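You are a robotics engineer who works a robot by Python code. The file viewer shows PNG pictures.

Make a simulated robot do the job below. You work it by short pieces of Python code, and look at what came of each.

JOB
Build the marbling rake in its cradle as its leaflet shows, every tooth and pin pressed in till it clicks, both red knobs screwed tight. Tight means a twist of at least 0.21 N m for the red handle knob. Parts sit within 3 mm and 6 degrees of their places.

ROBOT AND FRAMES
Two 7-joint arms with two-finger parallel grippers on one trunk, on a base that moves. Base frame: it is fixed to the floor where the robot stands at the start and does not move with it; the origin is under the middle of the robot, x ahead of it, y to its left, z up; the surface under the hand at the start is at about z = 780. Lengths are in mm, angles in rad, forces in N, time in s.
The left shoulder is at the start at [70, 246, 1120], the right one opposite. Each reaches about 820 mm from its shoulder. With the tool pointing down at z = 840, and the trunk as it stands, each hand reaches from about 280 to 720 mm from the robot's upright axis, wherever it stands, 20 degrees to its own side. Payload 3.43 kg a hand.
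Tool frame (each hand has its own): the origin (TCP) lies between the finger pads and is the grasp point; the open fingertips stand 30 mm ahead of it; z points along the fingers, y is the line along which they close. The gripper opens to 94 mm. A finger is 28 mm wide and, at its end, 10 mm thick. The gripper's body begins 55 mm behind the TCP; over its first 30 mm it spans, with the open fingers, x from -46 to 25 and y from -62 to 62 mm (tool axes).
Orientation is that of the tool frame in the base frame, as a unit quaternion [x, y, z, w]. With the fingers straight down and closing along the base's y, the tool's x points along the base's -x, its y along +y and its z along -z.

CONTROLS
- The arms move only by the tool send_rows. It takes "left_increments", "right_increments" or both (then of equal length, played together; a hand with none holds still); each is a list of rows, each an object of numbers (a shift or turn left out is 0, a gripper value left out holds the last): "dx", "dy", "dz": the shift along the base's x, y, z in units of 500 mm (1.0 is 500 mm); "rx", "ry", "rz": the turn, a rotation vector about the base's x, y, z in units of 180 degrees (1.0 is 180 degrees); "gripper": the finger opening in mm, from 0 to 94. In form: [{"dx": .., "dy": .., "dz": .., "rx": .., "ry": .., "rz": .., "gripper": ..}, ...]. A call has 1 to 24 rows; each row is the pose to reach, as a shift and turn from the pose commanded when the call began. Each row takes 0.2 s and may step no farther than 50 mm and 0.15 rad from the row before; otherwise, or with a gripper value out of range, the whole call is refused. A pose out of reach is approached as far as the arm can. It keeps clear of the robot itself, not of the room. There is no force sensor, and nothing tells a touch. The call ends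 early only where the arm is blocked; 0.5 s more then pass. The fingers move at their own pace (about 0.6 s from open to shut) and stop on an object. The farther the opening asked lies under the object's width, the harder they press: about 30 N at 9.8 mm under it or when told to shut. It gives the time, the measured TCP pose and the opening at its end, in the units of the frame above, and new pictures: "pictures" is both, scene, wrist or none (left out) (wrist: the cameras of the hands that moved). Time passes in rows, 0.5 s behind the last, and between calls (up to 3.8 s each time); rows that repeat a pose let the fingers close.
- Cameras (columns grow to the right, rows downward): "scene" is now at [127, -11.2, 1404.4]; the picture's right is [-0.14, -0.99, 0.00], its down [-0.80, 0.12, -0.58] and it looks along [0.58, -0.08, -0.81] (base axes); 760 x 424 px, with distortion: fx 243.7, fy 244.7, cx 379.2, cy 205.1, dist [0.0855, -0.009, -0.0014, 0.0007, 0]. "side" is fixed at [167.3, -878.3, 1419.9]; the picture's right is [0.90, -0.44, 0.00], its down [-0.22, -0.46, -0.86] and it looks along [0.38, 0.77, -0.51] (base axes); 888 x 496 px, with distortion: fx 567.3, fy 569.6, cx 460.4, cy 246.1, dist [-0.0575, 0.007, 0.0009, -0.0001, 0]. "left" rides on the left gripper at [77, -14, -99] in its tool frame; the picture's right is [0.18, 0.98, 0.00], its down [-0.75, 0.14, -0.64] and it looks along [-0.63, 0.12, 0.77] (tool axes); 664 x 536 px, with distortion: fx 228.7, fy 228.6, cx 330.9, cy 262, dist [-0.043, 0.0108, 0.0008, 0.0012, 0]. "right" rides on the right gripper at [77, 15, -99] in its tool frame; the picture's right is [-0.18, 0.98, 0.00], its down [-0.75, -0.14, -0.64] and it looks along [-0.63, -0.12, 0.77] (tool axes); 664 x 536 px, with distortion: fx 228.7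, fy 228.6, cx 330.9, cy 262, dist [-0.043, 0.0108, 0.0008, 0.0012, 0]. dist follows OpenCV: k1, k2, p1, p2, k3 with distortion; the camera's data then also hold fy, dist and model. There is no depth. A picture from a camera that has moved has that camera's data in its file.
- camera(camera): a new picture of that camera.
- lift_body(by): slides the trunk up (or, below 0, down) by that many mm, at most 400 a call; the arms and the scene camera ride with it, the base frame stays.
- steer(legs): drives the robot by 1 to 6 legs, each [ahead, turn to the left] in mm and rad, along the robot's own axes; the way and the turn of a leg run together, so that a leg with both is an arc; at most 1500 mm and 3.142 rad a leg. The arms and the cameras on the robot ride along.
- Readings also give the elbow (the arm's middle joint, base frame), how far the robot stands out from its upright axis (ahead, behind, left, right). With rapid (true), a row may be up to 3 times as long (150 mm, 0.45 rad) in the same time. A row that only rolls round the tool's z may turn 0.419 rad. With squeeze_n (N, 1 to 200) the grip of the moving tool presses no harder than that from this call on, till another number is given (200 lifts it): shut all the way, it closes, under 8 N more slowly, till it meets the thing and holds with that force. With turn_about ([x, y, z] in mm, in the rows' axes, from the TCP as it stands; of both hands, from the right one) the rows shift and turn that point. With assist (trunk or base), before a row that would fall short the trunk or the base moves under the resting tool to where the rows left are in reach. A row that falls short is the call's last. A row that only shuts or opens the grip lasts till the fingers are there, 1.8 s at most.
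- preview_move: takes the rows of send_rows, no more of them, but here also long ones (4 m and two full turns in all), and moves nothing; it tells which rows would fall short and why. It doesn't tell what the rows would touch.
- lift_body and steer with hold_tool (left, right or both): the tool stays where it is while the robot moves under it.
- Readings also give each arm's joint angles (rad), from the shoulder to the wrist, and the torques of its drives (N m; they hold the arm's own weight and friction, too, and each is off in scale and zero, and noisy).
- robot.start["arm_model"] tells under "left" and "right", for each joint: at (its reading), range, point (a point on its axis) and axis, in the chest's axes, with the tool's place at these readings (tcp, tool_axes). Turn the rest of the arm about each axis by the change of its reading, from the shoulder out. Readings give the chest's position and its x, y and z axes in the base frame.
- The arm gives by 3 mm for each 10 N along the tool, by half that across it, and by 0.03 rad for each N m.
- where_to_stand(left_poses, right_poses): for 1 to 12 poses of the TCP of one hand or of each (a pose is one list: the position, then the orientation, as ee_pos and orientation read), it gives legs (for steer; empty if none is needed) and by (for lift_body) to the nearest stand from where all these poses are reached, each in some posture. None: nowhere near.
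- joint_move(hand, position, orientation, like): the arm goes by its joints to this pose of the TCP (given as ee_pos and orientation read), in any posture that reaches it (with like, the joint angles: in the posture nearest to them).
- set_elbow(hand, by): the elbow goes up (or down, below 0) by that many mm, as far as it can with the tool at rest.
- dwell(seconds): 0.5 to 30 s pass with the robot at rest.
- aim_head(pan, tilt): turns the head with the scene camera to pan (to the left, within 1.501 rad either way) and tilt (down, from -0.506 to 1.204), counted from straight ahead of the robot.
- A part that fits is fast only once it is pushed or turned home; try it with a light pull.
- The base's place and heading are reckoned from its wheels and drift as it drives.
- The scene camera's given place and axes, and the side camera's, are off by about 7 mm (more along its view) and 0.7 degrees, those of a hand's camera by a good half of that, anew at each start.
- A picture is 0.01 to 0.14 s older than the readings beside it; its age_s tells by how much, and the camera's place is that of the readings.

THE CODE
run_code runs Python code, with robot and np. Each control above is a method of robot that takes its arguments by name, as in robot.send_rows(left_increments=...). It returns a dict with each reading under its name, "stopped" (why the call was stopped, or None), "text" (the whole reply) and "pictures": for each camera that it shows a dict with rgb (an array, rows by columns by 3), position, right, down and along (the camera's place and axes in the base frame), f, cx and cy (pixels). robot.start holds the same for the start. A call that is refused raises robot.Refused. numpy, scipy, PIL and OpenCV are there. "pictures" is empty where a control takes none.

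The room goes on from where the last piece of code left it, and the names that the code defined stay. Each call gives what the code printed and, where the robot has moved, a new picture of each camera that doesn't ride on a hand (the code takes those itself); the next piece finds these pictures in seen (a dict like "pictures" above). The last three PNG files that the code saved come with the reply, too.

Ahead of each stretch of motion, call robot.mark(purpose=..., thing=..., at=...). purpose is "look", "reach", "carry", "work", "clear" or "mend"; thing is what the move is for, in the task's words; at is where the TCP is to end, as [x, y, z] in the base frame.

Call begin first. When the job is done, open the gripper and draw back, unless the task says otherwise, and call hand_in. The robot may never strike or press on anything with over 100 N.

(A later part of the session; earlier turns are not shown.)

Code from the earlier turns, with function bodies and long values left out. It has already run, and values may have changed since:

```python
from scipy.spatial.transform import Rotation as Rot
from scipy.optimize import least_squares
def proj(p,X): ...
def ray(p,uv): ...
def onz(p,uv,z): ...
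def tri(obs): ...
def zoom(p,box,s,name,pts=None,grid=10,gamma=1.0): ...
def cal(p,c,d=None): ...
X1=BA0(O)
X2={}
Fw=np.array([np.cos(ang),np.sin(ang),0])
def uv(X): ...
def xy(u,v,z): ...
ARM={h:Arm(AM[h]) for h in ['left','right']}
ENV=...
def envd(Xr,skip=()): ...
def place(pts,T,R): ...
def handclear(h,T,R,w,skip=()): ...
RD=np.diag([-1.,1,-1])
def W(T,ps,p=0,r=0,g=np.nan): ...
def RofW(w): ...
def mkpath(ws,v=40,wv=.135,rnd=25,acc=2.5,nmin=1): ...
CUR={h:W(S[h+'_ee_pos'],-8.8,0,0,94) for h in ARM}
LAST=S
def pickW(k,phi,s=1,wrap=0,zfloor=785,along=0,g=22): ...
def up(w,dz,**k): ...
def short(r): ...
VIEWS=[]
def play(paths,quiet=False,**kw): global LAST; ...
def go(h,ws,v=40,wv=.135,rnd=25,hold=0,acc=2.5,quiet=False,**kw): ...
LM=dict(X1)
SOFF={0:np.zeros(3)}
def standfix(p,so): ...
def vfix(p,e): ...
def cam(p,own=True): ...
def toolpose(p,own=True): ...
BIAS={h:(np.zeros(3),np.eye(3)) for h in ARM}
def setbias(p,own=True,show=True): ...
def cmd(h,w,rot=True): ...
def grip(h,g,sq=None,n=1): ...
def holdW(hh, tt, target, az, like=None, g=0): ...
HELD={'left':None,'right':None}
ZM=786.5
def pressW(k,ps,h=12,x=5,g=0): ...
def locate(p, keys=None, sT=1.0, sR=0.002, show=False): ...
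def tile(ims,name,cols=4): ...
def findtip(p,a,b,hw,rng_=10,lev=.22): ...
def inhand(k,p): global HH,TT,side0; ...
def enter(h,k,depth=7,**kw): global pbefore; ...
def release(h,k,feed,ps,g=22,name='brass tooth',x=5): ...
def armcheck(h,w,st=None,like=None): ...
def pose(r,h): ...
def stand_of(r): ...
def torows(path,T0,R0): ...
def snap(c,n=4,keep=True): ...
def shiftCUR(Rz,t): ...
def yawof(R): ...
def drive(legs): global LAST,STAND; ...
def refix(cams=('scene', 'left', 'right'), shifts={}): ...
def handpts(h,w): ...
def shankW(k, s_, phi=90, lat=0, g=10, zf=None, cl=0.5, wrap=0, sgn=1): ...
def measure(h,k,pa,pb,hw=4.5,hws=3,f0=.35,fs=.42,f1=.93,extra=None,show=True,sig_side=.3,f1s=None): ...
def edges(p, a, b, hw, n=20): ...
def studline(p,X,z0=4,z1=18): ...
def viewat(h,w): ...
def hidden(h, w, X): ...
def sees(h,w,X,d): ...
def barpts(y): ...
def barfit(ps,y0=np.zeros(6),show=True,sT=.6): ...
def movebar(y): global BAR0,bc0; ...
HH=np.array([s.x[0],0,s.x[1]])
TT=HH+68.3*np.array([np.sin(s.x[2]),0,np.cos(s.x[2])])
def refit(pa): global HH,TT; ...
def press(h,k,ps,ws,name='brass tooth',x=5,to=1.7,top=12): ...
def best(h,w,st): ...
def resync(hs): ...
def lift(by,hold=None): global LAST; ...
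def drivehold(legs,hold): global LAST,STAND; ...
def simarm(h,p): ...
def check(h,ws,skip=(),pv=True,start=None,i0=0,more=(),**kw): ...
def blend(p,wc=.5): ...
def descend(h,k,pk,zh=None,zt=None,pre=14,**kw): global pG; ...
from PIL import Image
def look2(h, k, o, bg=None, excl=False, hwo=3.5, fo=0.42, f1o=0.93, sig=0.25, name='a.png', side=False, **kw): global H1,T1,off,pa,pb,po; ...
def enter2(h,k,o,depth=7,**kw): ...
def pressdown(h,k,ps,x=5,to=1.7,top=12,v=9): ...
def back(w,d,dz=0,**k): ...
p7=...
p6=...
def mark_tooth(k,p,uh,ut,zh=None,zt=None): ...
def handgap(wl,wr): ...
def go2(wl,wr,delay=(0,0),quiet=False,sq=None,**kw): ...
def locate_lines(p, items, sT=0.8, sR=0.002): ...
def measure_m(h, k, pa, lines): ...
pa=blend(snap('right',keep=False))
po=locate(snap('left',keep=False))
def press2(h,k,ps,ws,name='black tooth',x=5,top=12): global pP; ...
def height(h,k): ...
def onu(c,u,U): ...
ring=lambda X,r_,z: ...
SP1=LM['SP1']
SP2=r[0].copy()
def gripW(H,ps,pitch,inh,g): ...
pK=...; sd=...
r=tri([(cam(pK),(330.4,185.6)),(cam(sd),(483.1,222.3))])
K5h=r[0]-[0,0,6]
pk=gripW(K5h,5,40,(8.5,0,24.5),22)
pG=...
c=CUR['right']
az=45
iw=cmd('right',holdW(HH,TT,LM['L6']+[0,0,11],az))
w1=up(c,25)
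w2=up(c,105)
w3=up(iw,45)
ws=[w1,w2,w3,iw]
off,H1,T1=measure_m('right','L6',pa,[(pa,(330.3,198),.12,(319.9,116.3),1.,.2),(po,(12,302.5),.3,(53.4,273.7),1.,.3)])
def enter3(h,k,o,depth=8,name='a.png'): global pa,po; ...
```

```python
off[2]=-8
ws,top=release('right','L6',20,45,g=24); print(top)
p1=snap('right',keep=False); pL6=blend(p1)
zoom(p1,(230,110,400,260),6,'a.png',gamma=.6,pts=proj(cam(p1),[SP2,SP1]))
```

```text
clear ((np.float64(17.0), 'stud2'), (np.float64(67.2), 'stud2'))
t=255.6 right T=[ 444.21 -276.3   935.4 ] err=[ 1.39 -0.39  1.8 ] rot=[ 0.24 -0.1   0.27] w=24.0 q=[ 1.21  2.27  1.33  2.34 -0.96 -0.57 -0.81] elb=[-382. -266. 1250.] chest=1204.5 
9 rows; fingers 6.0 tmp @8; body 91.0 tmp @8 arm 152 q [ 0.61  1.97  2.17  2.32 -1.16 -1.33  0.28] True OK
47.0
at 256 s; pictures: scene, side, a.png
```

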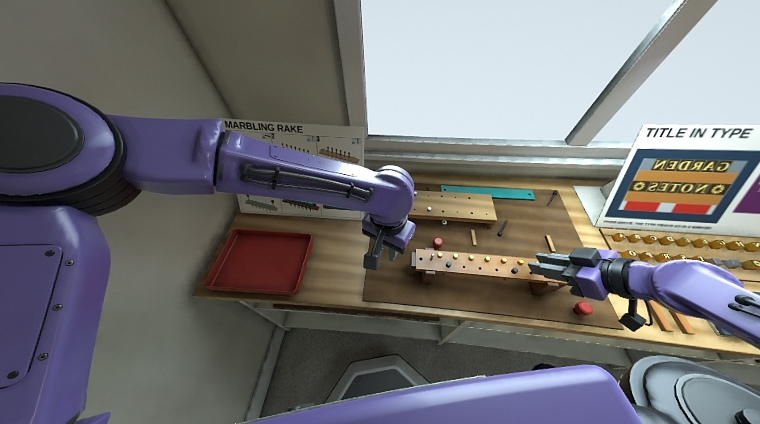

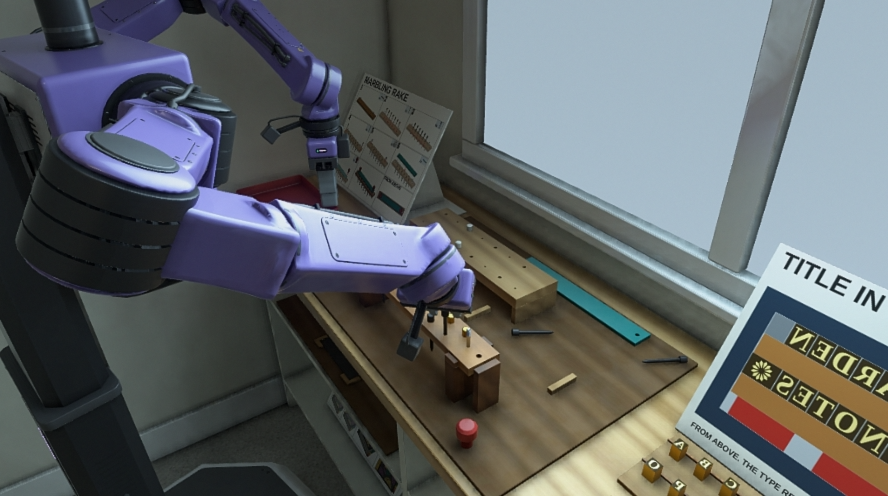

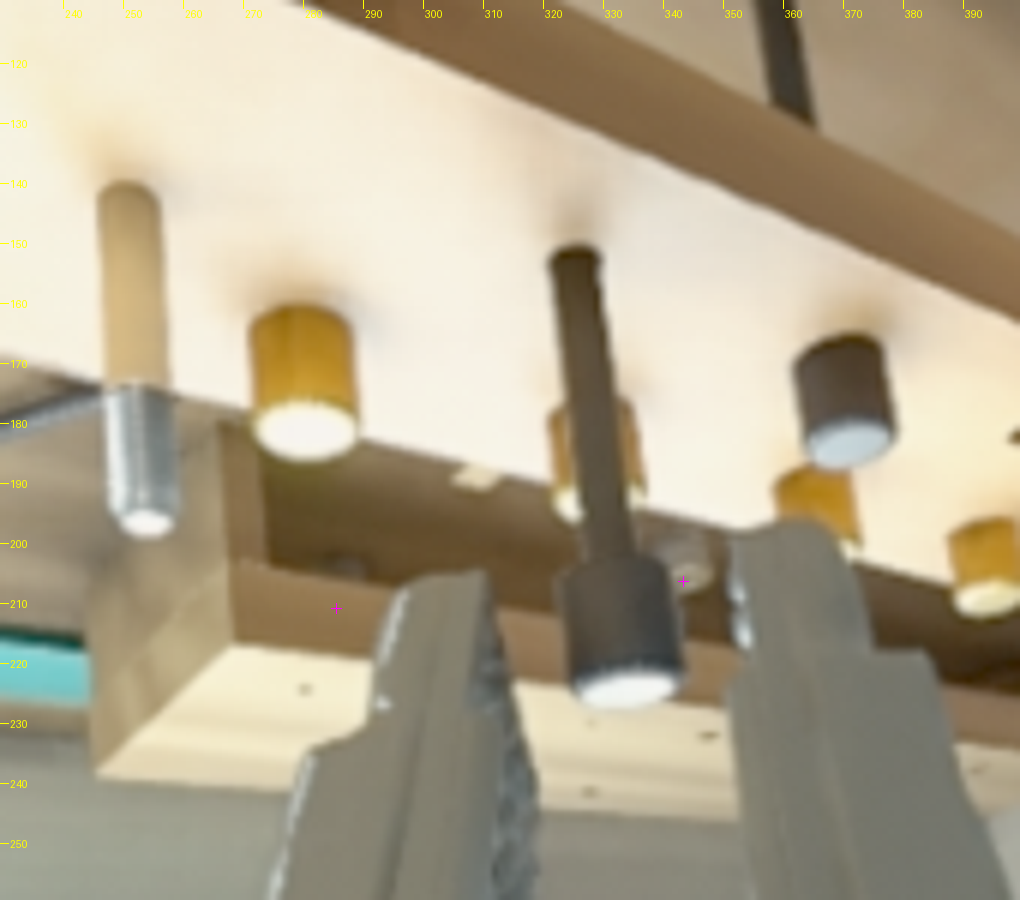

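```python
p=press2('right','L6',45,ws)
sc=snap('scene',keep=False)
ims=[zoom(p,(260,130,420,280),4,None)]
for v in [VIEWS[0],p7,p6]+[v for v in VIEWS if v['cam'] in ARM]:
    c=cam(v); X=X2['K6h']; o=uv(c['position']); u=proj(c,[X2['K6h'],X2['K6t']]); f=(315-262)/(315-o[0]) if o[0]<262 else 1; z=795+(o[2]-795)*f
    if z>845 and (X-c['position'])@c['along']>0 and 0<u[0,0]<664 and 0<u[0,1]<(536 if v['cam']=='scene' else 290):
        print(v.get('id'),v['cam'],o.round(),u.round(1).tolist()); m=u.mean(0).astype(int); ims.append(zoom(v,(m[0]-35,m[1]-30,m[0]+35,m[1]+30),9,None,pts=u,gamma=.6))
tile(ims[:6],'a.png',3)
```

```text
bias [0.95 0.87 2.09] [-0.13 -0.09 -0.19] true-reading [-0.93  0.02 -1.39]
cmd tip -0.39  seen tip 11.63  reading 11.4 n=['L3', 'L4', 'E2', 'T2'] tq [-1.07, 5.49, -0.13, 0.43, 0.57, 0.26, 0.05]
0 scene [-283.  195. 1399.] [[347.1, 171.2], [361.3, 181.7]]
2 left [  88.  338. 1282.] [[235.7, 198.7], [213.4, 171.5]]
3 right [-141.   -0. 1235.] [[435.0, 264.5], [419.6, 250.3]]
9 right [-141.   -1. 1235.] [[435.4, 264.6], [420.0, 250.4]]
at 260 s; pictures: scene, side, a.png
```

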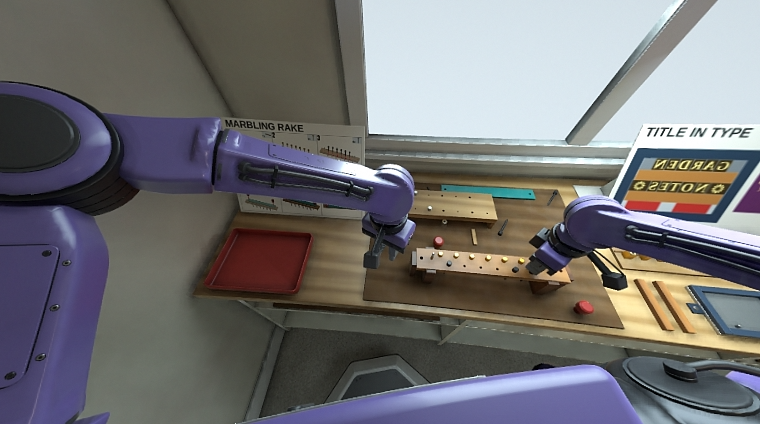

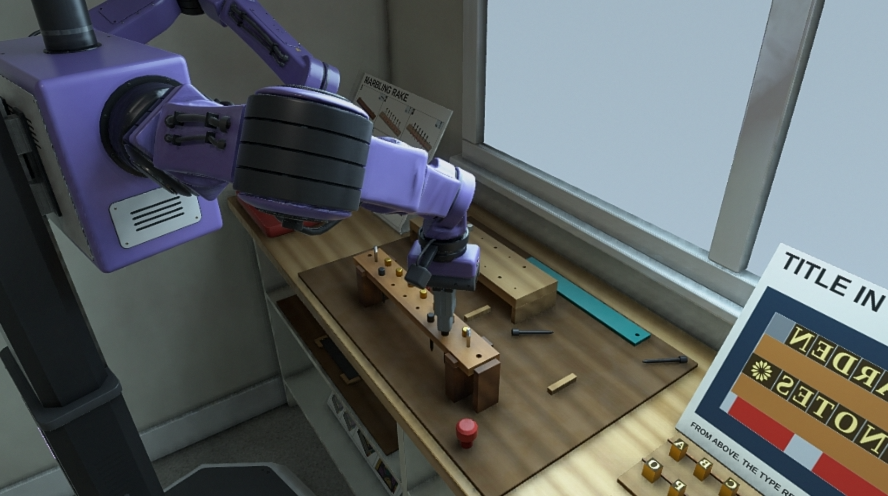

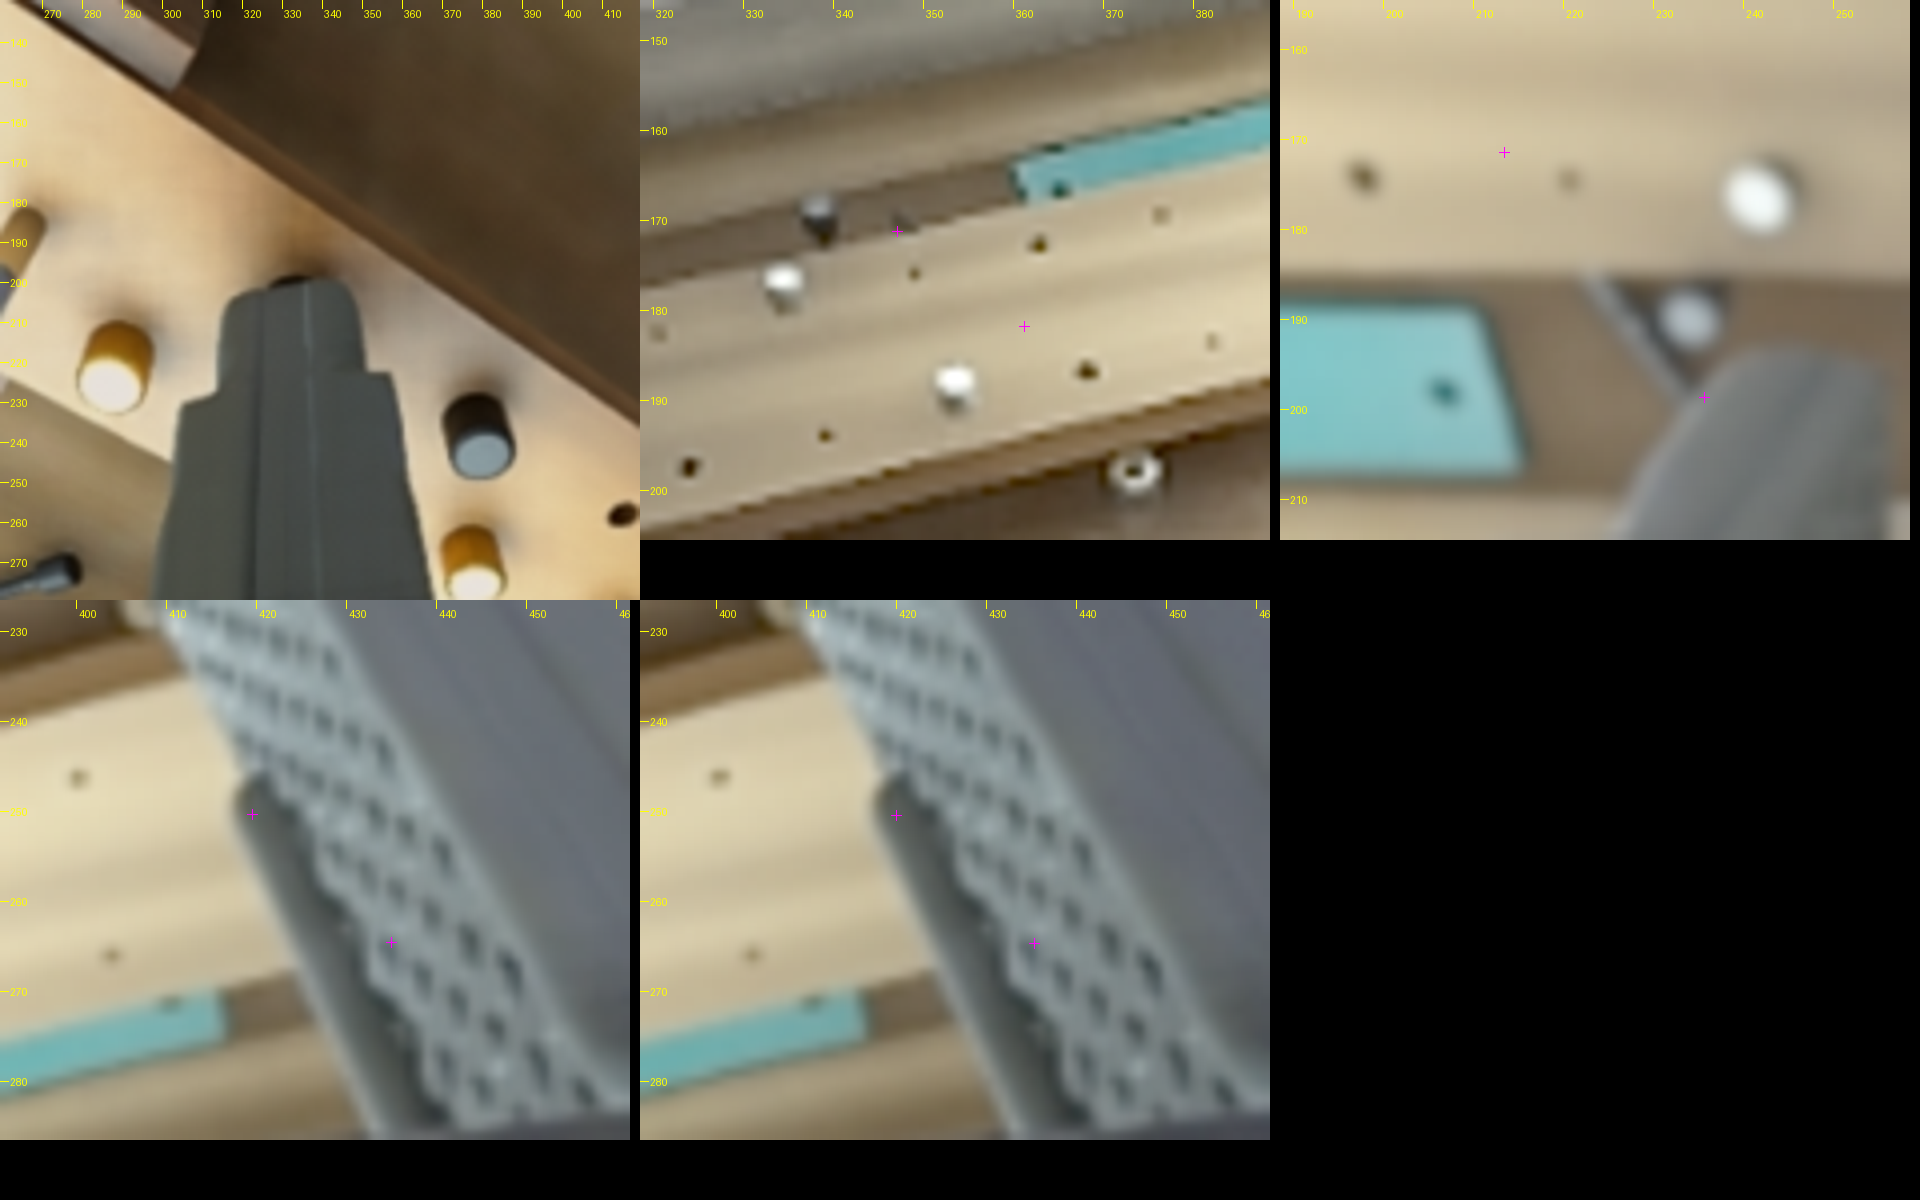

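```python
c=CUR['right']; ENV['teal']=(290.5,337,-230,83,785,794.8)
for phi in (95,100,104,108):
    pk=pickW('K6',phi,zfloor=ZM,g=22,along=3); print(phi,pk[3:5],handclear('right',pk[:3],RofW(pk),22),armcheck('right',pk))
pk=pickW('K6',103,zfloor=ZM,g=22,along=3); pre=back(pk,70); pre[:3]-=Fw*5
ws=[up(c,45),W(xy(150,30,955),35,8,0,22),back(pre,45),pre]
if check('right',ws,i0=3,more=[pk]):
    robot.mark(purpose='reach',thing='black tooth',at=pk[:3].tolist())
    go('right',ws)
    pK=locate(snap('right',keep=False)); print(pK.get('n')); setbias(pK); u=proj(cam(pK),[X2['K6h'],X2['K6t']]); print(u)
    zoom(pK,(270,110,400,260),6.5,'a.png',pts=u,gamma=.6); Image.fromarray(pK['rgb']).resize((1328,1072),Image.LANCZOS).save('b.png')
```

```text
95 [29.44  5.  ] ((np.float64(20.4), 'teal'), (np.float64(-2.8), 'sill')) arm env 28..28 q4 0.29
100 [29.44 10.  ] ((np.float64(21.1), 'rack'), (np.float64(0.2), 'sill')) arm env 42..42 q4 0.62
104 [29.44 14.  ] ((np.float64(20.6), 'rack'), (np.float64(2.8), 'sill')) arm env 52..52 q4 0.75
108 [29.44 18.  ] ((np.float64(19.7), 'rack'), (np.float64(5.6), 'sill')) arm env 56..62 q4 0.84
14 rows; fingers 20.2 rack @13; body 42.9 frame @13 arm 68 q [ 0.97  0.52  2.3   1.07 -1.71 -1.69  0.57] True OK
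t=263.7 right T=[715.29   3.17 888.3 ] err=[1.59 0.71 0.71] rot=[0.11 0.17 0.07] w=22.0 q=[ 1.08  0.58  2.07  1.07 -1.58 -1.59  0.59] elb=[ -28.  -76. 1091.] chest=1199.7 
6
bias [1.93 1.11 0.67] [ 0.08  0.26 -0.04] true-reading [ 0.35  0.4  -0.05]
[[329.95 177.31]
 [311.    82.94]]
at 264 s; pictures: scene, side, a.png, b.png
```

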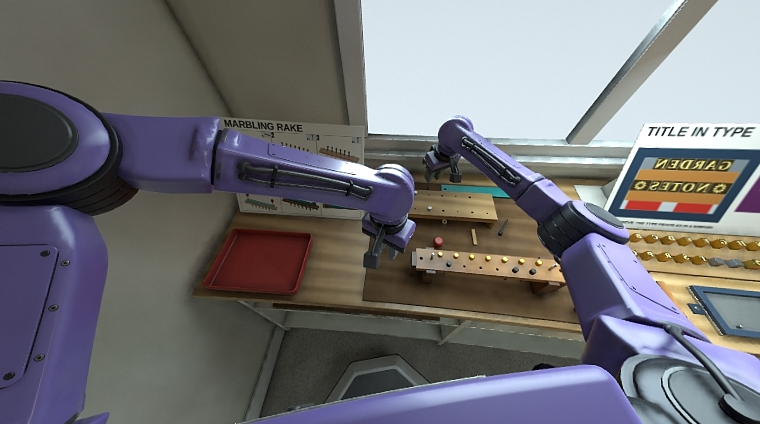

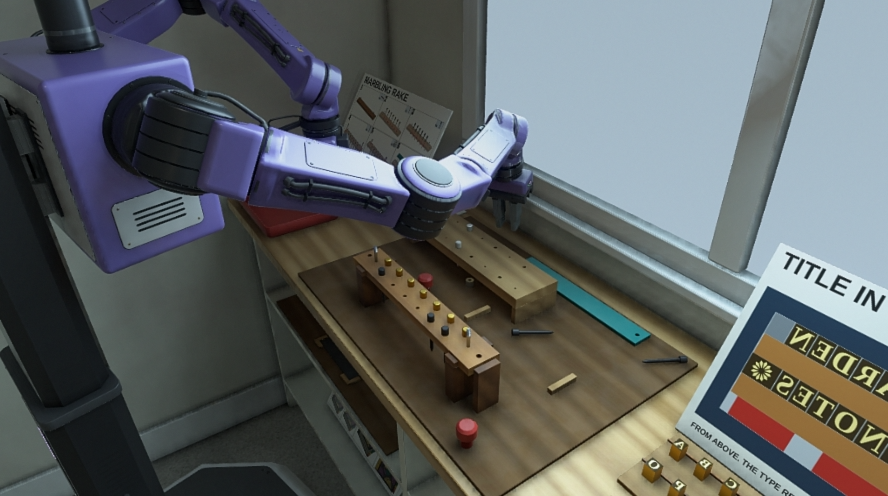

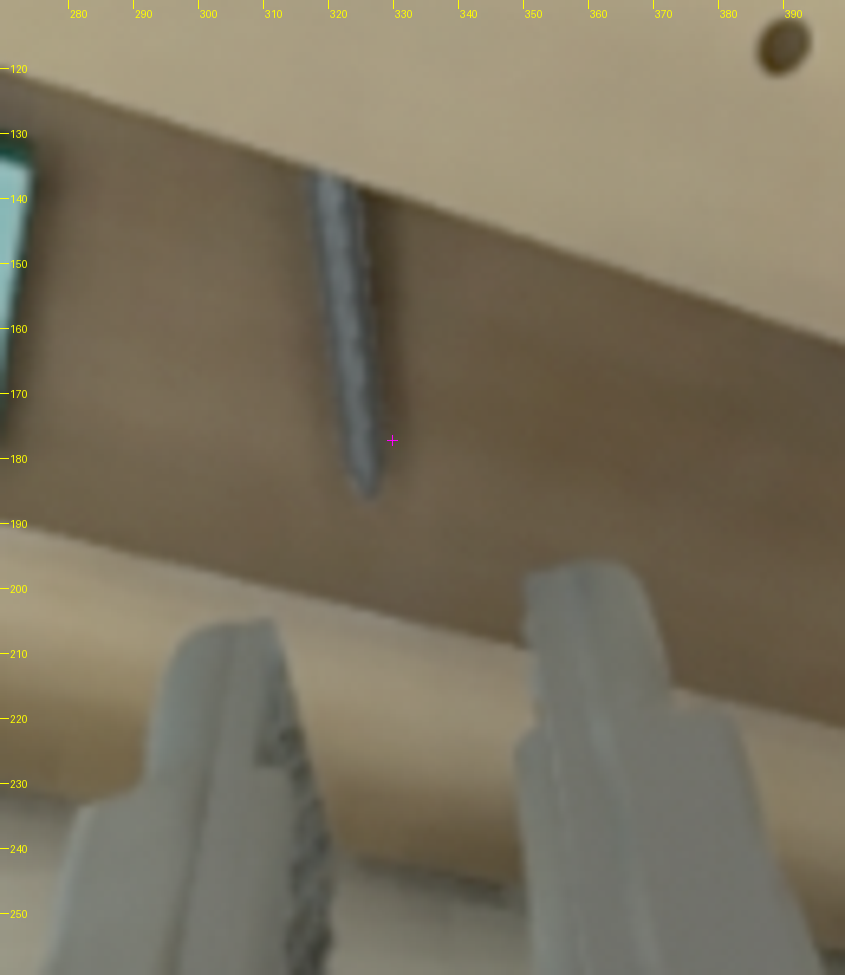

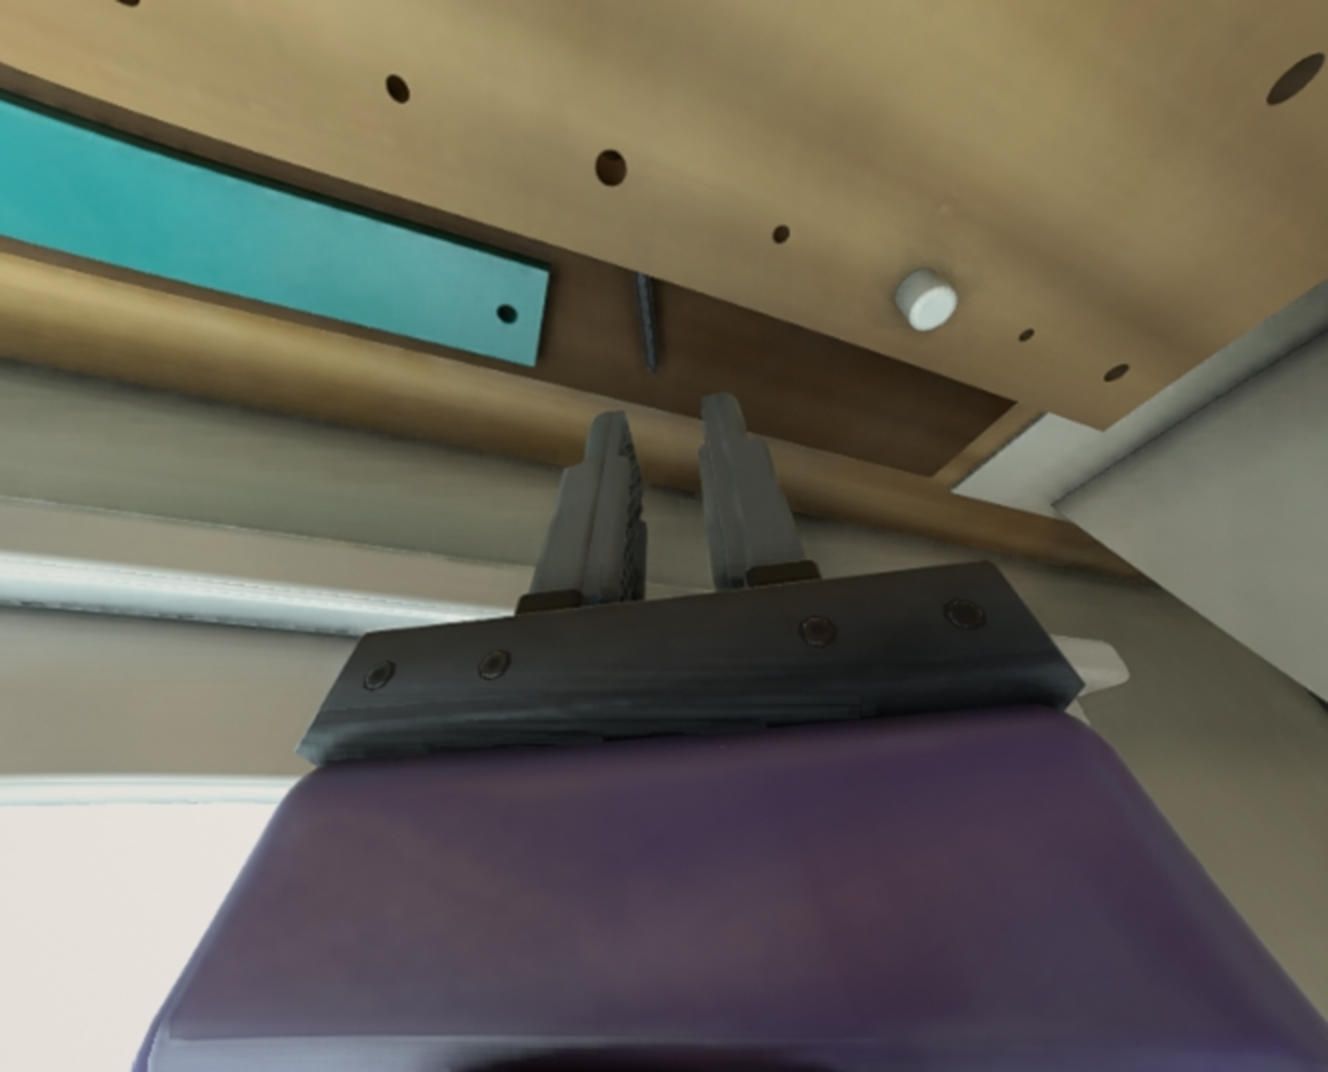

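```python
c_=cam(pK); Tn=onz(c_,np.array([326.4,186.]),ZM+2.3); A=onz(c_,np.array([321.1,137.]),ZM+4.4); d=(A-Tn)/np.linalg.norm(A-Tn); print(uv(Tn),uv(A),np.linalg.norm(A-Tn))
d[2]=3.2/68.5; d/=np.linalg.norm(d); X2['K6t']=Tn; X2['K6h']=Tn+68.5*d; print(uv(X2['K6h']))
print([uv(onz(c_,np.array(a,float),843.3)).round(1) for a in [(270,121.5),(400,162.5)]],[uv(onz(c_,np.array(a,float),794.6)).round(1) for a in [(274.5,134),(267,182.5)]])
for phi in (86,90,94):
  for s_ in (22,26,30):
    pk=shankW('K6',s_,phi,g=14,sgn=-1); print(phi,s_,pk[3:5],handclear('right',pk[:3],RofW(pk),14),armcheck('right',pk))
```

```text
[324.77 132.16 788.8 ] [283.9  114.04 790.9 ] 44.757216850278006
[262.21 104.43 792.  ]
[array([262.7,  79.4, 843.3]), array([261.3, 154.7, 843.3])] [array([290.8,  80.7, 794.6]), array([333.1,  80.8, 794.6])]
86 22 [23.91  4.  ] ((np.float64(-4.9), 'rack'), (np.float64(26.0), 'W2')) arm env 58..58 q4 0.83
86 26 [23.91  4.  ] ((np.float64(-1.6), 'rack'), (np.float64(24.4), 'sill')) arm env 54..54 q4 0.80
86 30 [23.91  4.  ] ((np.float64(2.0), 'rack'), (np.float64(20.8), 'sill')) arm env 50..50 q4 0.75
90 22 [23.91  0.  ] ((np.float64(-2.0), 'rack'), (np.float64(22.5), 'sill')) arm env 44..44 q4 0.67
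90 26 [23.91  0.  ] ((np.float64(1.7), 'rack'), (np.float64(18.8), 'sill')) arm env 40..40 q4 0.61
90 30 [23.91  0.  ] ((np.float64(5.3), 'rack'), (np.float64(15.1), 'sill')) arm env 36..36 q4 0.55
94 22 [23.91 -4.  ] ((np.float64(0.5), 'rack'), (np.float64(15.5), 'sill')) arm env 30..30 q4 0.41
94 26 [23.91 -4.  ] ((np.float64(4.2), 'rack'), (np.float64(11.9), 'sill')) arm env 26..26 q4 0.20
94 30 [23.91 -4.  ] ((np.float64(7.6), 'rack'), (np.float64(8.2), 'sill')) no ik
at 264 s; pictures: none, as the robot has not moved
```

```python
pk=shankW('K6',27.5,90,g=13,sgn=-1,cl=.4); BIAS['right']=(np.array([1.6,.9,1.4]),BIAS['right'][1]); c=cmd('right',pk)
a1=up(c,50); a1[:3]+=Fw*6; a1[4]=4; a2=up(c,12); a2[:3]+=Fw*1.5
if check('right',[a1,a2,c],rnd=10):
    go('right',[a1,a2,c],v=18,acc=1.5,rnd=10)
    pG=locate(blend(snap('right',keep=False))); print(pG.get('n')); setbias(pG); T,R=toolpose(pG); print('in hand',R.T@(X2['K6h']-T),R.T@(X2['K6t']-T),LAST['right_joint torques'])
    zoom(pG,(280,150,400,300),6,'a.png',pts=proj(cam(pG),[X2[k] for k in('K6h','K6t')]),gamma=.5)
```

```text
6 rows; fingers 1.4 rack @5; body 17.5 sill @3 arm 41 q [ 1.11  0.35  2.02  0.62 -1.56 -1.64  0.53] True OK
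t=265.3 right T=[705.9   -7.33 817.1 ] err=[0.21 0.4  1.6 ] rot=[-0.07 -0.03 -0.13] w=13.1 q=[ 1.11  0.35  2.01  0.63 -1.55 -1.64  0.54] elb=[ -18.   -8. 1085.] chest=1200.3 
5
bias [2.09 0.61 2.56] [-0.2   0.11 -0.22] true-reading [1.89 0.21 0.96]
in hand [27.75  0.58 26.07] [-40.68   0.8   29.24] [16.95, 2.15, 3.6, 2.51, 0.17, 0.06, 0.14]
at 265 s; pictures: scene, side, a.png
```

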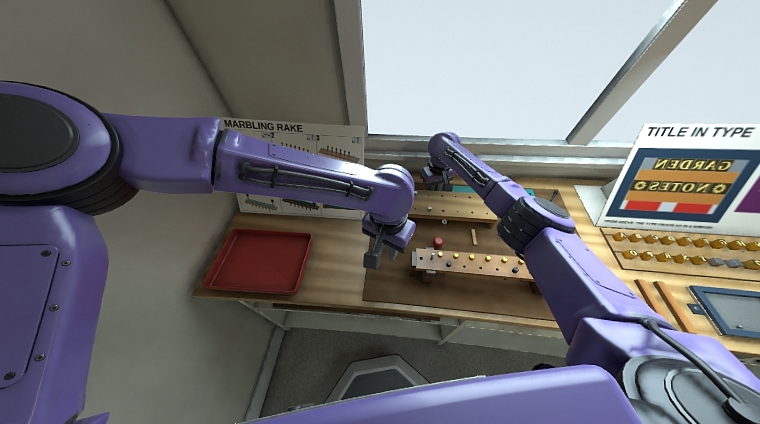

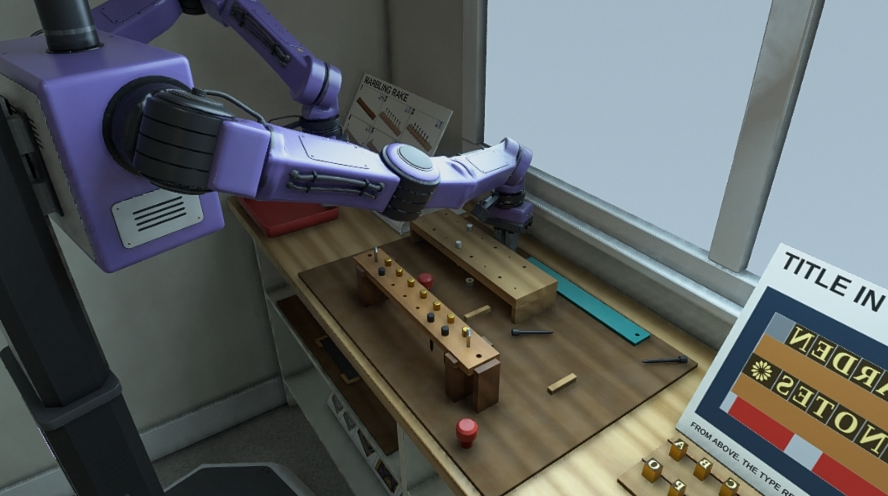

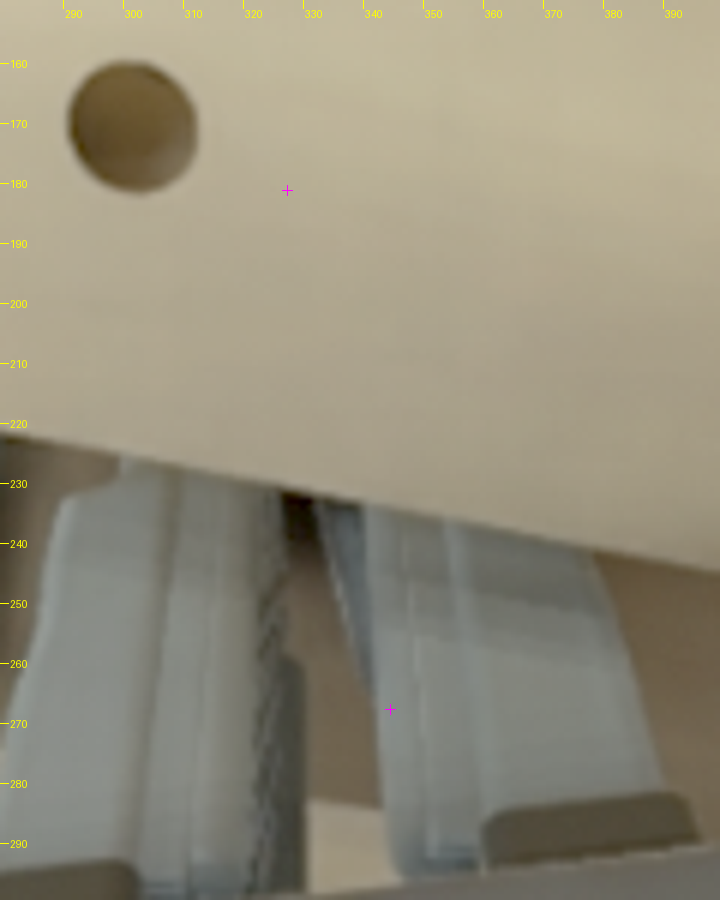

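```python
c=up(CUR['right'],-.8,g=0); play({'right':np.array([c])},squeeze_n=20); X2['K6h'][2]+=.8; X2['K6t'][2]+=.8
inhand('K6',pG)
from scipy.spatial.transform import Slerp
def toW(T,R,g):
    M_=Rot.from_euler('z',-8.8,degrees=True).as_matrix()@R@RD; y=Rot.from_matrix(M_).as_euler('ZYX',degrees=True); w=np.r_[T,y[0],-y[1],y[2],g]; assert np.allclose(RofW(w),R,atol=1e-5); return w
def qpath(ws,v=40,wv=.135,rnd=25,acc=2.5):
    ws=np.array(ws,float); Rs=Rot.from_matrix([RofW(w) for w in ws])
    L=np.r_[0,np.cumsum([max(np.linalg.norm(b[:3]-a[:3])/v,(Rs[i+1]*Rs[i].inv()).magnitude()/wv,1e-3) for i,(a,b) in enumerate(zip(ws[:-1],ws[1:]))])]
    s=np.linspace(0,L[-1],max(200,int(L[-1]*30))); Q=Slerp(L,Rs)(s).as_quat()
    for i in range(1,len(Q)):
        if Q[i]@Q[i-1]<0: Q[i]*=-1
    D=np.c_[np.array([np.interp(s,L,ws[:,j]) for j in(0,1,2,6)]).T,Q]; k=int(min(rnd/v,L[-1]/3)/(s[1]-s[0]))
    if k>0 and len(ws)>2:
        Pd=np.vstack([2*D[0]-D[k:0:-1],D,2*D[-1]-D[-2:-k-2:-1]]); ker=np.ones(2*k+1)/(2*k+1); D=np.array([np.convolve(Pd[:,j],ker,'valid') for j in range(8)]).T
    n=max(1,int(np.ceil((L[-1]+acc) if L[-1]>acc else 2*np.sqrt(L[-1]*acc)))); tt=np.linspace(0,n,n*20+1); vv=np.minimum(1,np.minimum(tt,n-tt)/min(acc,n/2)); ss=np.r_[0,np.cumsum((vv[1:]+vv[:-1])/2)]; ss=ss/ss[-1]*L[-1]
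    o=np.array([np.interp(ss[20::20],s,D[:,j]) for j in range(8)]).T
    out=np.array([toW(x[:3],Rot.from_quat(x[4:]).as_matrix(),x[3]) for x in o]); out[-1]=ws[-1]; return out
def qcheck(h,ws,skip=(),i0=0,more=(),**kw):
    p0=qpath([CUR[h]]+list(ws),**kw); p=p0[i0:]; o='left' if h=='right' else 'right'
    c=[handclear(h,w[:3],RofW(w),max(w[6],5),skip) for w in p]; f=min(range(len(p)),key=lambda i:c[i][0][0]); b=min(range(len(p)),key=lambda i:c[i][1][0])
    s=f'{len(p0)} rows; fingers {c[f][0][0]} {c[f][0][1]} @{f+i0}; body {c[b][1][0]} {c[b][1][1]} @{b+i0}'
    if HELD[h] is not None: s+=' held '+str([int(envd(place(HELD[h],w[:3],RofW(w)),skip)[0]) for w in p0])
    a,q,ok=simarm(h,p0); s+=f' arm {a:.0f} q {q} {ok} gap {min(handgap(*((CUR[o],w) if h=="right" else (w,CUR[o]))) for w in p0[::2])}'
    P=qpath([CUR[h]]+list(ws)+list(more),acc=.1,rnd=0); idx=np.unique(np.round(np.linspace(0,len(P)-1,min(24,len(P)))).astype(int))
    r=short(robot.preview_move(**{h+'_increments':torows(P[idx],CUR[h][:3],RofW(CUR[h]))})); print(s,r); return r=='OK'
def qgo(h,ws,**kw): return play({h:qpath([CUR[h]]+list(ws),**kw)})
def rollz(w,a): return toW(w[:3],RofW(w)@Rot.from_euler('z',a,degrees=True).as_matrix(),w[6])
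c=CUR['right']; w1=up(c,20); w1[:3]+=Fw*9; w2=up(c,80); w2[:3]+=Fw*6
for az in (35,42):
    iw=cmd('right',holdW(HH,TT,LM['L2']+[0,0,9],az),rot=False); lo=up(iw,-9-20,g=20); print(az,iw,uv(iw[:3]),handclear('right',lo[:3],RofW(lo),20))
    for sg in (1,-1):
        ws=[w1,w2,rollz(W(xy(170,80,965),45,25,0,0),sg*60),rollz(W(xy(80,65,975),az+8,70,0,0),sg*140),up(iw,35),iw]
        print(sg,end=' '); qcheck('right',ws,i0=4,more=[lo])
```

```text
t=266.2 right T=[705.9   -7.13 817.1 ] err=[0.21 0.6  2.4 ] rot=[-0.07 -0.03 -0.13] w=5.1 q=[ 1.11  0.35  2.01  0.62 -1.55 -1.64  0.54] elb=[ -19.   -6. 1085.] chest=1200.3 
in hand [27.75  0.   25.27] [-40.68   0.    28.44] angle -87.34649492720516
35 [ 400.94 -130.64  919.76  215.    -87.35    0.      0.  ] [-34.34  40.08 919.76] ((np.float64(4.4), 'bar'), (np.float64(25.8), 'bar'))
1 30 rows; fingers 23.7 hS3 @29; body 37.6 bar @29 held [4, 1, 5, 26, 36, 47, 54, 64, 76, 86, 90, 94, 99, 98, 98, 97, 97, 97, 98, 100, 103, 96, 79, 62, 46, 37, 34, 31, 14, 6] arm 34 q [ 1.89  2.4   0.21  2.35 -2.67  0.51  2.9 ] True gap 112.2 OK
-1 34 rows; fingers 23.7 hS3 @33; body 37.6 bar @33 held [4, 1, 6, 23, 28, 34, 39, 45, 51, 57, 63, 70, 76, 83, 88, 90, 92, 95, 98, 102, 102, 96, 92, 87, 82, 76, 64, 50, 39, 34, 33, 31, 14, 6] arm 34 q [ 1.89  2.43  0.34  2.4  -2.83  0.32 -2.97] False gap 129.3 row 22, 23, 24 (row 22: joint 4 at its end (1 is at the shoulder); short by 21.0 mm and 6.109 rad; another posture of the arm
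42 [ 403.32 -132.84  919.76  222.    -87.35    0.      0.  ] [-32.32  37.55 919.76] ((np.float64(4.3), 'hS3'), (np.float64(14.8), 'bar'))
1 29 rows; fingers 23.5 hS3 @28; body 29.4 bar @28 held [4, 1, 6, 26, 37, 47, 55, 65, 78, 87, 91, 96, 98, 97, 97, 97, 96, 97, 99, 102, 98, 80, 63, 47, 37, 34, 31, 14, 6] arm 34 q [ 1.93  2.48  0.29  2.31  0.16 -0.52  0.61] True gap 113.5 OK
-1 34 rows; fingers 23.5 hS3 @33; body 29.4 bar @33 held [4, 0, 7, 23, 29, 34, 40, 46, 52, 58, 65, 71, 78, 85, 89, 91, 93, 96, 100, 104, 100, 95, 91, 85, 80, 75, 63, 49, 39, 34, 33, 31, 14, 6] arm 34 q [ 1.84  2.28  0.39  2.35 -2.83  0.44 -2.97] False gap 133.1 row 21, 23, 24 (row 21: joint 4 at its end (1 is at the shoulder); short by 40.0 mm and 5.69 rad; another posture of the arm
at 266 s; pictures: scene, side
```

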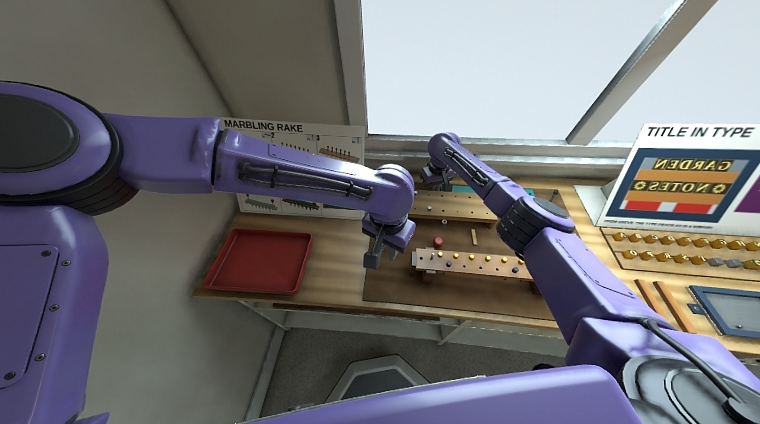

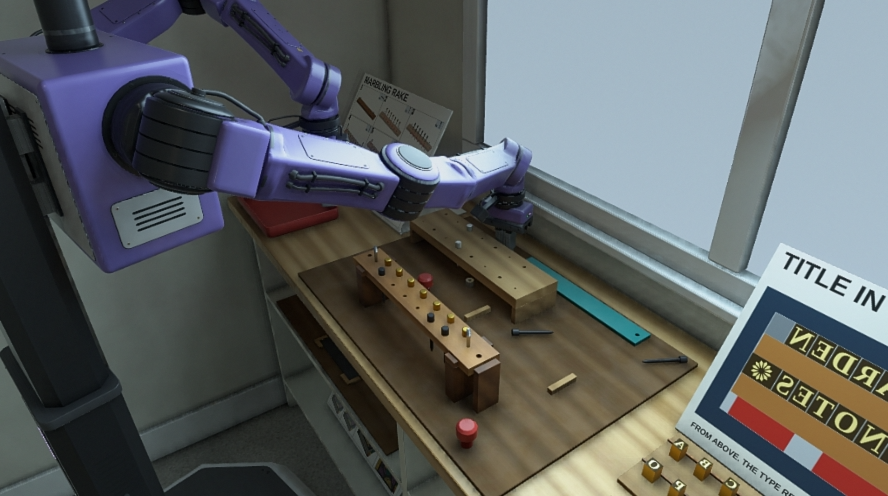

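```python
az=44; iw=cmd('right',holdW(HH,TT,LM['L2']+[0,0,10],az),rot=False); lo=up(iw,-10-18,g=20); print(handclear('right',lo[:3],RofW(lo),20))
w1=up(c,16); w1[:3]+=Fw*10.5; w2=up(c,62); w2[:3]+=Fw*10.5; w3=up(c,95); w3[:3]-=Fw*10
ws=[w1,w2,w3,rollz(W(xy(170,80,965),45,25,0,0),60),rollz(W(xy(80,65,975),az+8,70,0,0),140),up(iw,35),iw]
if qcheck('right',ws,i0=1,more=[lo],rnd=15):
    robot.mark(purpose='carry',thing='black tooth to its hole in the bar',at=iw[:3].tolist())
    qgo('right',ws,rnd=15)
    pa=locate(blend(snap('right',keep=False))); po=locate(snap('left',keep=False)); print(pa.get('n'),po.get('n')); T,R=toolpose(pa); setbias(pa)
    pts=[T+R@HH,T+R@TT,LM['L2']]; print(T+R@TT-LM['L2'])
    tile([zoom(pa,(250,150,410,320),5.5,None,pts=proj(cam(pa),pts),gamma=.7),zoom(po,(120,215,210,300),11,None,pts=proj(cam(po),pts))],'a.png')
```

```text
((np.float64(3.8), 'hS3'), (np.float64(11.5), 'bar'))
29 rows; fingers 13.6 rack @1; body 9.7 sill @1 held [3, 4, 6, 35, 44, 52, 56, 64, 74, 85, 89, 95, 98, 97, 97, 96, 96, 97, 99, 101, 100, 82, 65, 48, 38, 35, 34, 15, 7] arm 31 q [ 1.85  2.27  0.31  2.3   0.58 -0.59  0.31] True gap 113.7 OK
t=273.3 right T=[ 405.05 -132.09  922.8 ] err=[1.   1.32 2.04] rot=[ 0.15 -0.05 -0.11] w=4.5 q=[ 1.84  2.26  0.31  2.31  0.61 -0.59  0.28] elb=[-392. -254. 1127.] chest=1200.5 
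11 None
bias [0.65 0.89 1.47] [ 0.09 -0.07 -0.22] true-reading [-0.35 -0.44 -0.58]
[-1.31  0.28  8.96]
at 273 s; pictures: scene, side, a.png
```

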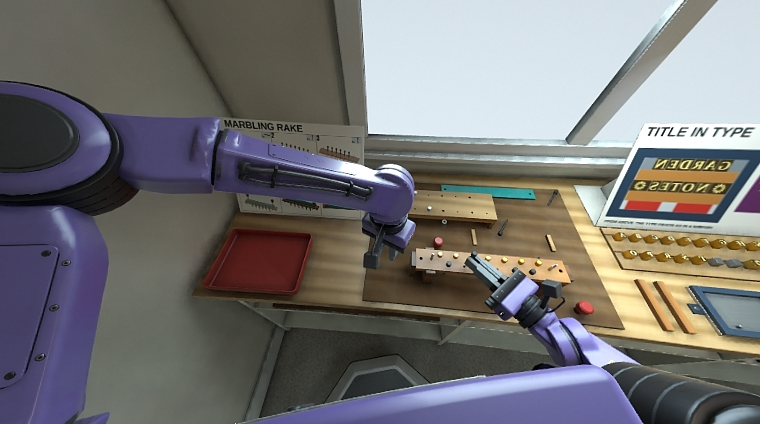

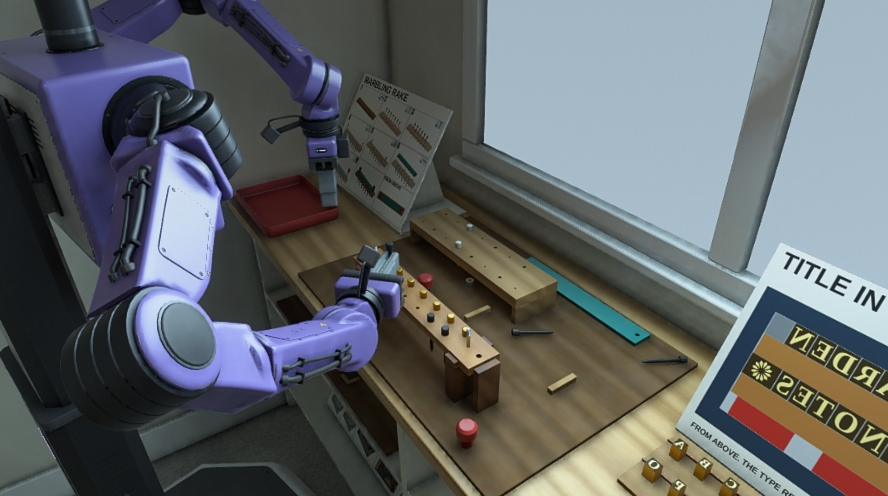

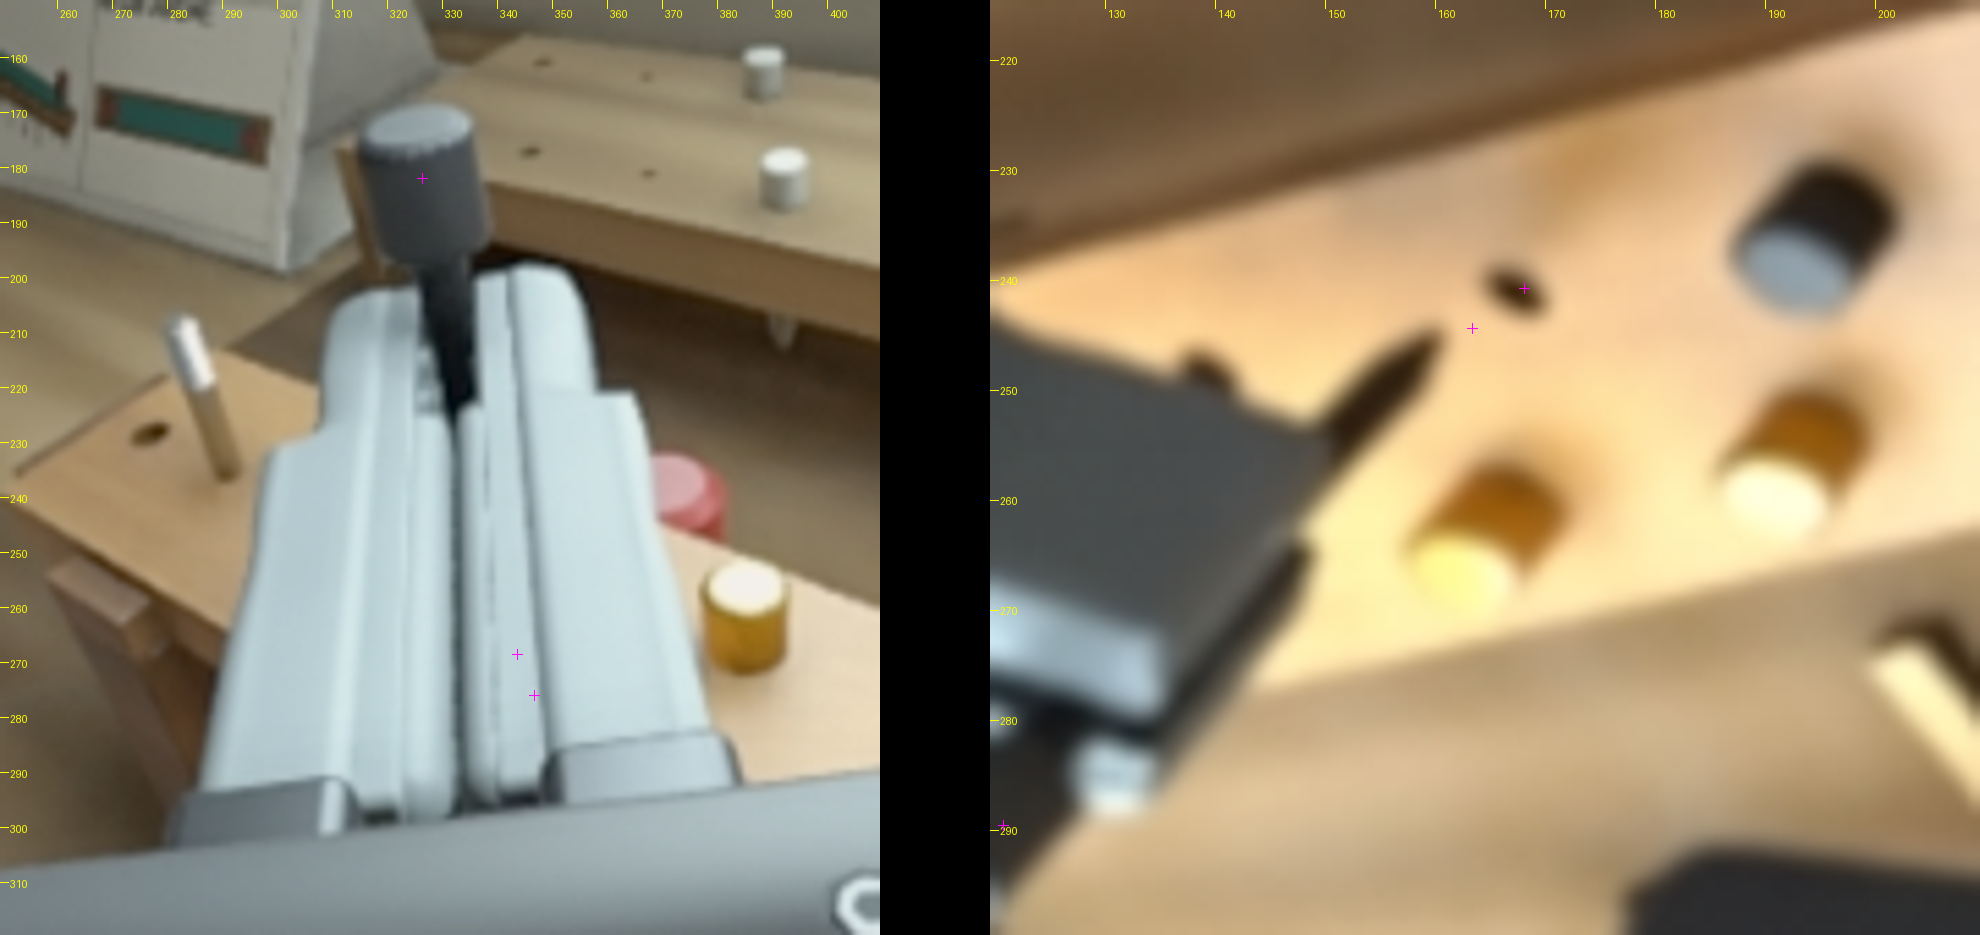

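```python
def locate_pts(p,items,sT=1.,sR=.002):
    X=[i[0] for i in items]; U=np.array([i[1] for i in items],float)
    def f(e): r=((proj(standfix(vfix(cal(p,p['cam']),e),SOFF[p['stand']]),X)-U)/.3).ravel(); return np.r_[r/(1+(r/3)**2)**.25,e[:3]/sT,e[3:]/sR]
    s=least_squares(f,np.zeros(6),x_scale=[1,1,1,.003,.003,.003]); p['e']=s.x; print('res',(proj(cam(p),X)-U).round(2).tolist(),s.x[:3]); return p
top_=lambda k:LM[k]+[0,0,12]
locate_pts(po,[(top_('L1'),(192.8,239.3)),(top_('S1'),(190.8,259.7)),(top_('S2'),(162.7,267.2)),(LM['L2'],(167.2,241.0))])
def onplane_(c,u,P0,n): d=ray(c,np.array(u,float))[0]; return c['position']+d*((P0-c['position'])@n)/(d@n)
T,R=toolpose(pa); tp=onplane_(cam(po),(160.4,244.4),T,R[:,1]); sh=onplane_(cam(po),(151.2,253),T,R[:,1]); print(R.T@(tp-T),R.T@(sh-T),TT,tp-LM['L2'])
```

```text
res [[-1.15, 0.56], [29.37, -6.41], [27.03, -6.9], [-0.32, 0.49]] [-0.39  1.06 -0.86]
[-40.82  -0.    26.62] [-24.85  -0.    25.26] [-40.68   0.    28.44] [-2.42 -1.17  8.89]
at 273 s; pictures: none, as the robot has not moved
```

```python
locate_pts(po,[(top_('L1'),(192.8,239.3)),(top_('S2'),(190.8,259.7)),(top_('S3'),(162.7,267.2)),(LM['L2'],(167.2,241.0))])
rr=np.array([167.2,241.0])-proj(cam(po),LM['L2'])[0]
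tp=onplane_(cam(po),np.array((160.4,244.4))-rr,T,R[:,1]); print(R.T@(tp-T),TT,tp-LM['L2'])
T1=tp; H1=T+R@HH; off=tp-LM['L2']
if np.linalg.norm(off[:2])<4 and 7<off[2]<11: enter3('right','L2','left',depth=8)
```

```text
res [[-0.09, 0.1], [-0.02, 0.17], [-0.41, -0.6], [0.7, 0.11]] [-0.01 -0.05 -0.41]
[-39.94   0.    26.67] [-40.68   0.    28.44] [-2.36 -1.09  9.77]
t=275.4 right T=[ 407.44 -131.56  904.9 ] err=[1.03 0.75 1.92] rot=[ 0.15 -0.05 -0.11] w=4.5 q=[ 1.92  2.25  0.23  2.24  0.61 -0.61  0.28] elb=[-386. -252. 1113.] chest=1200.5
at 275 s; pictures: scene, side, a.png
```

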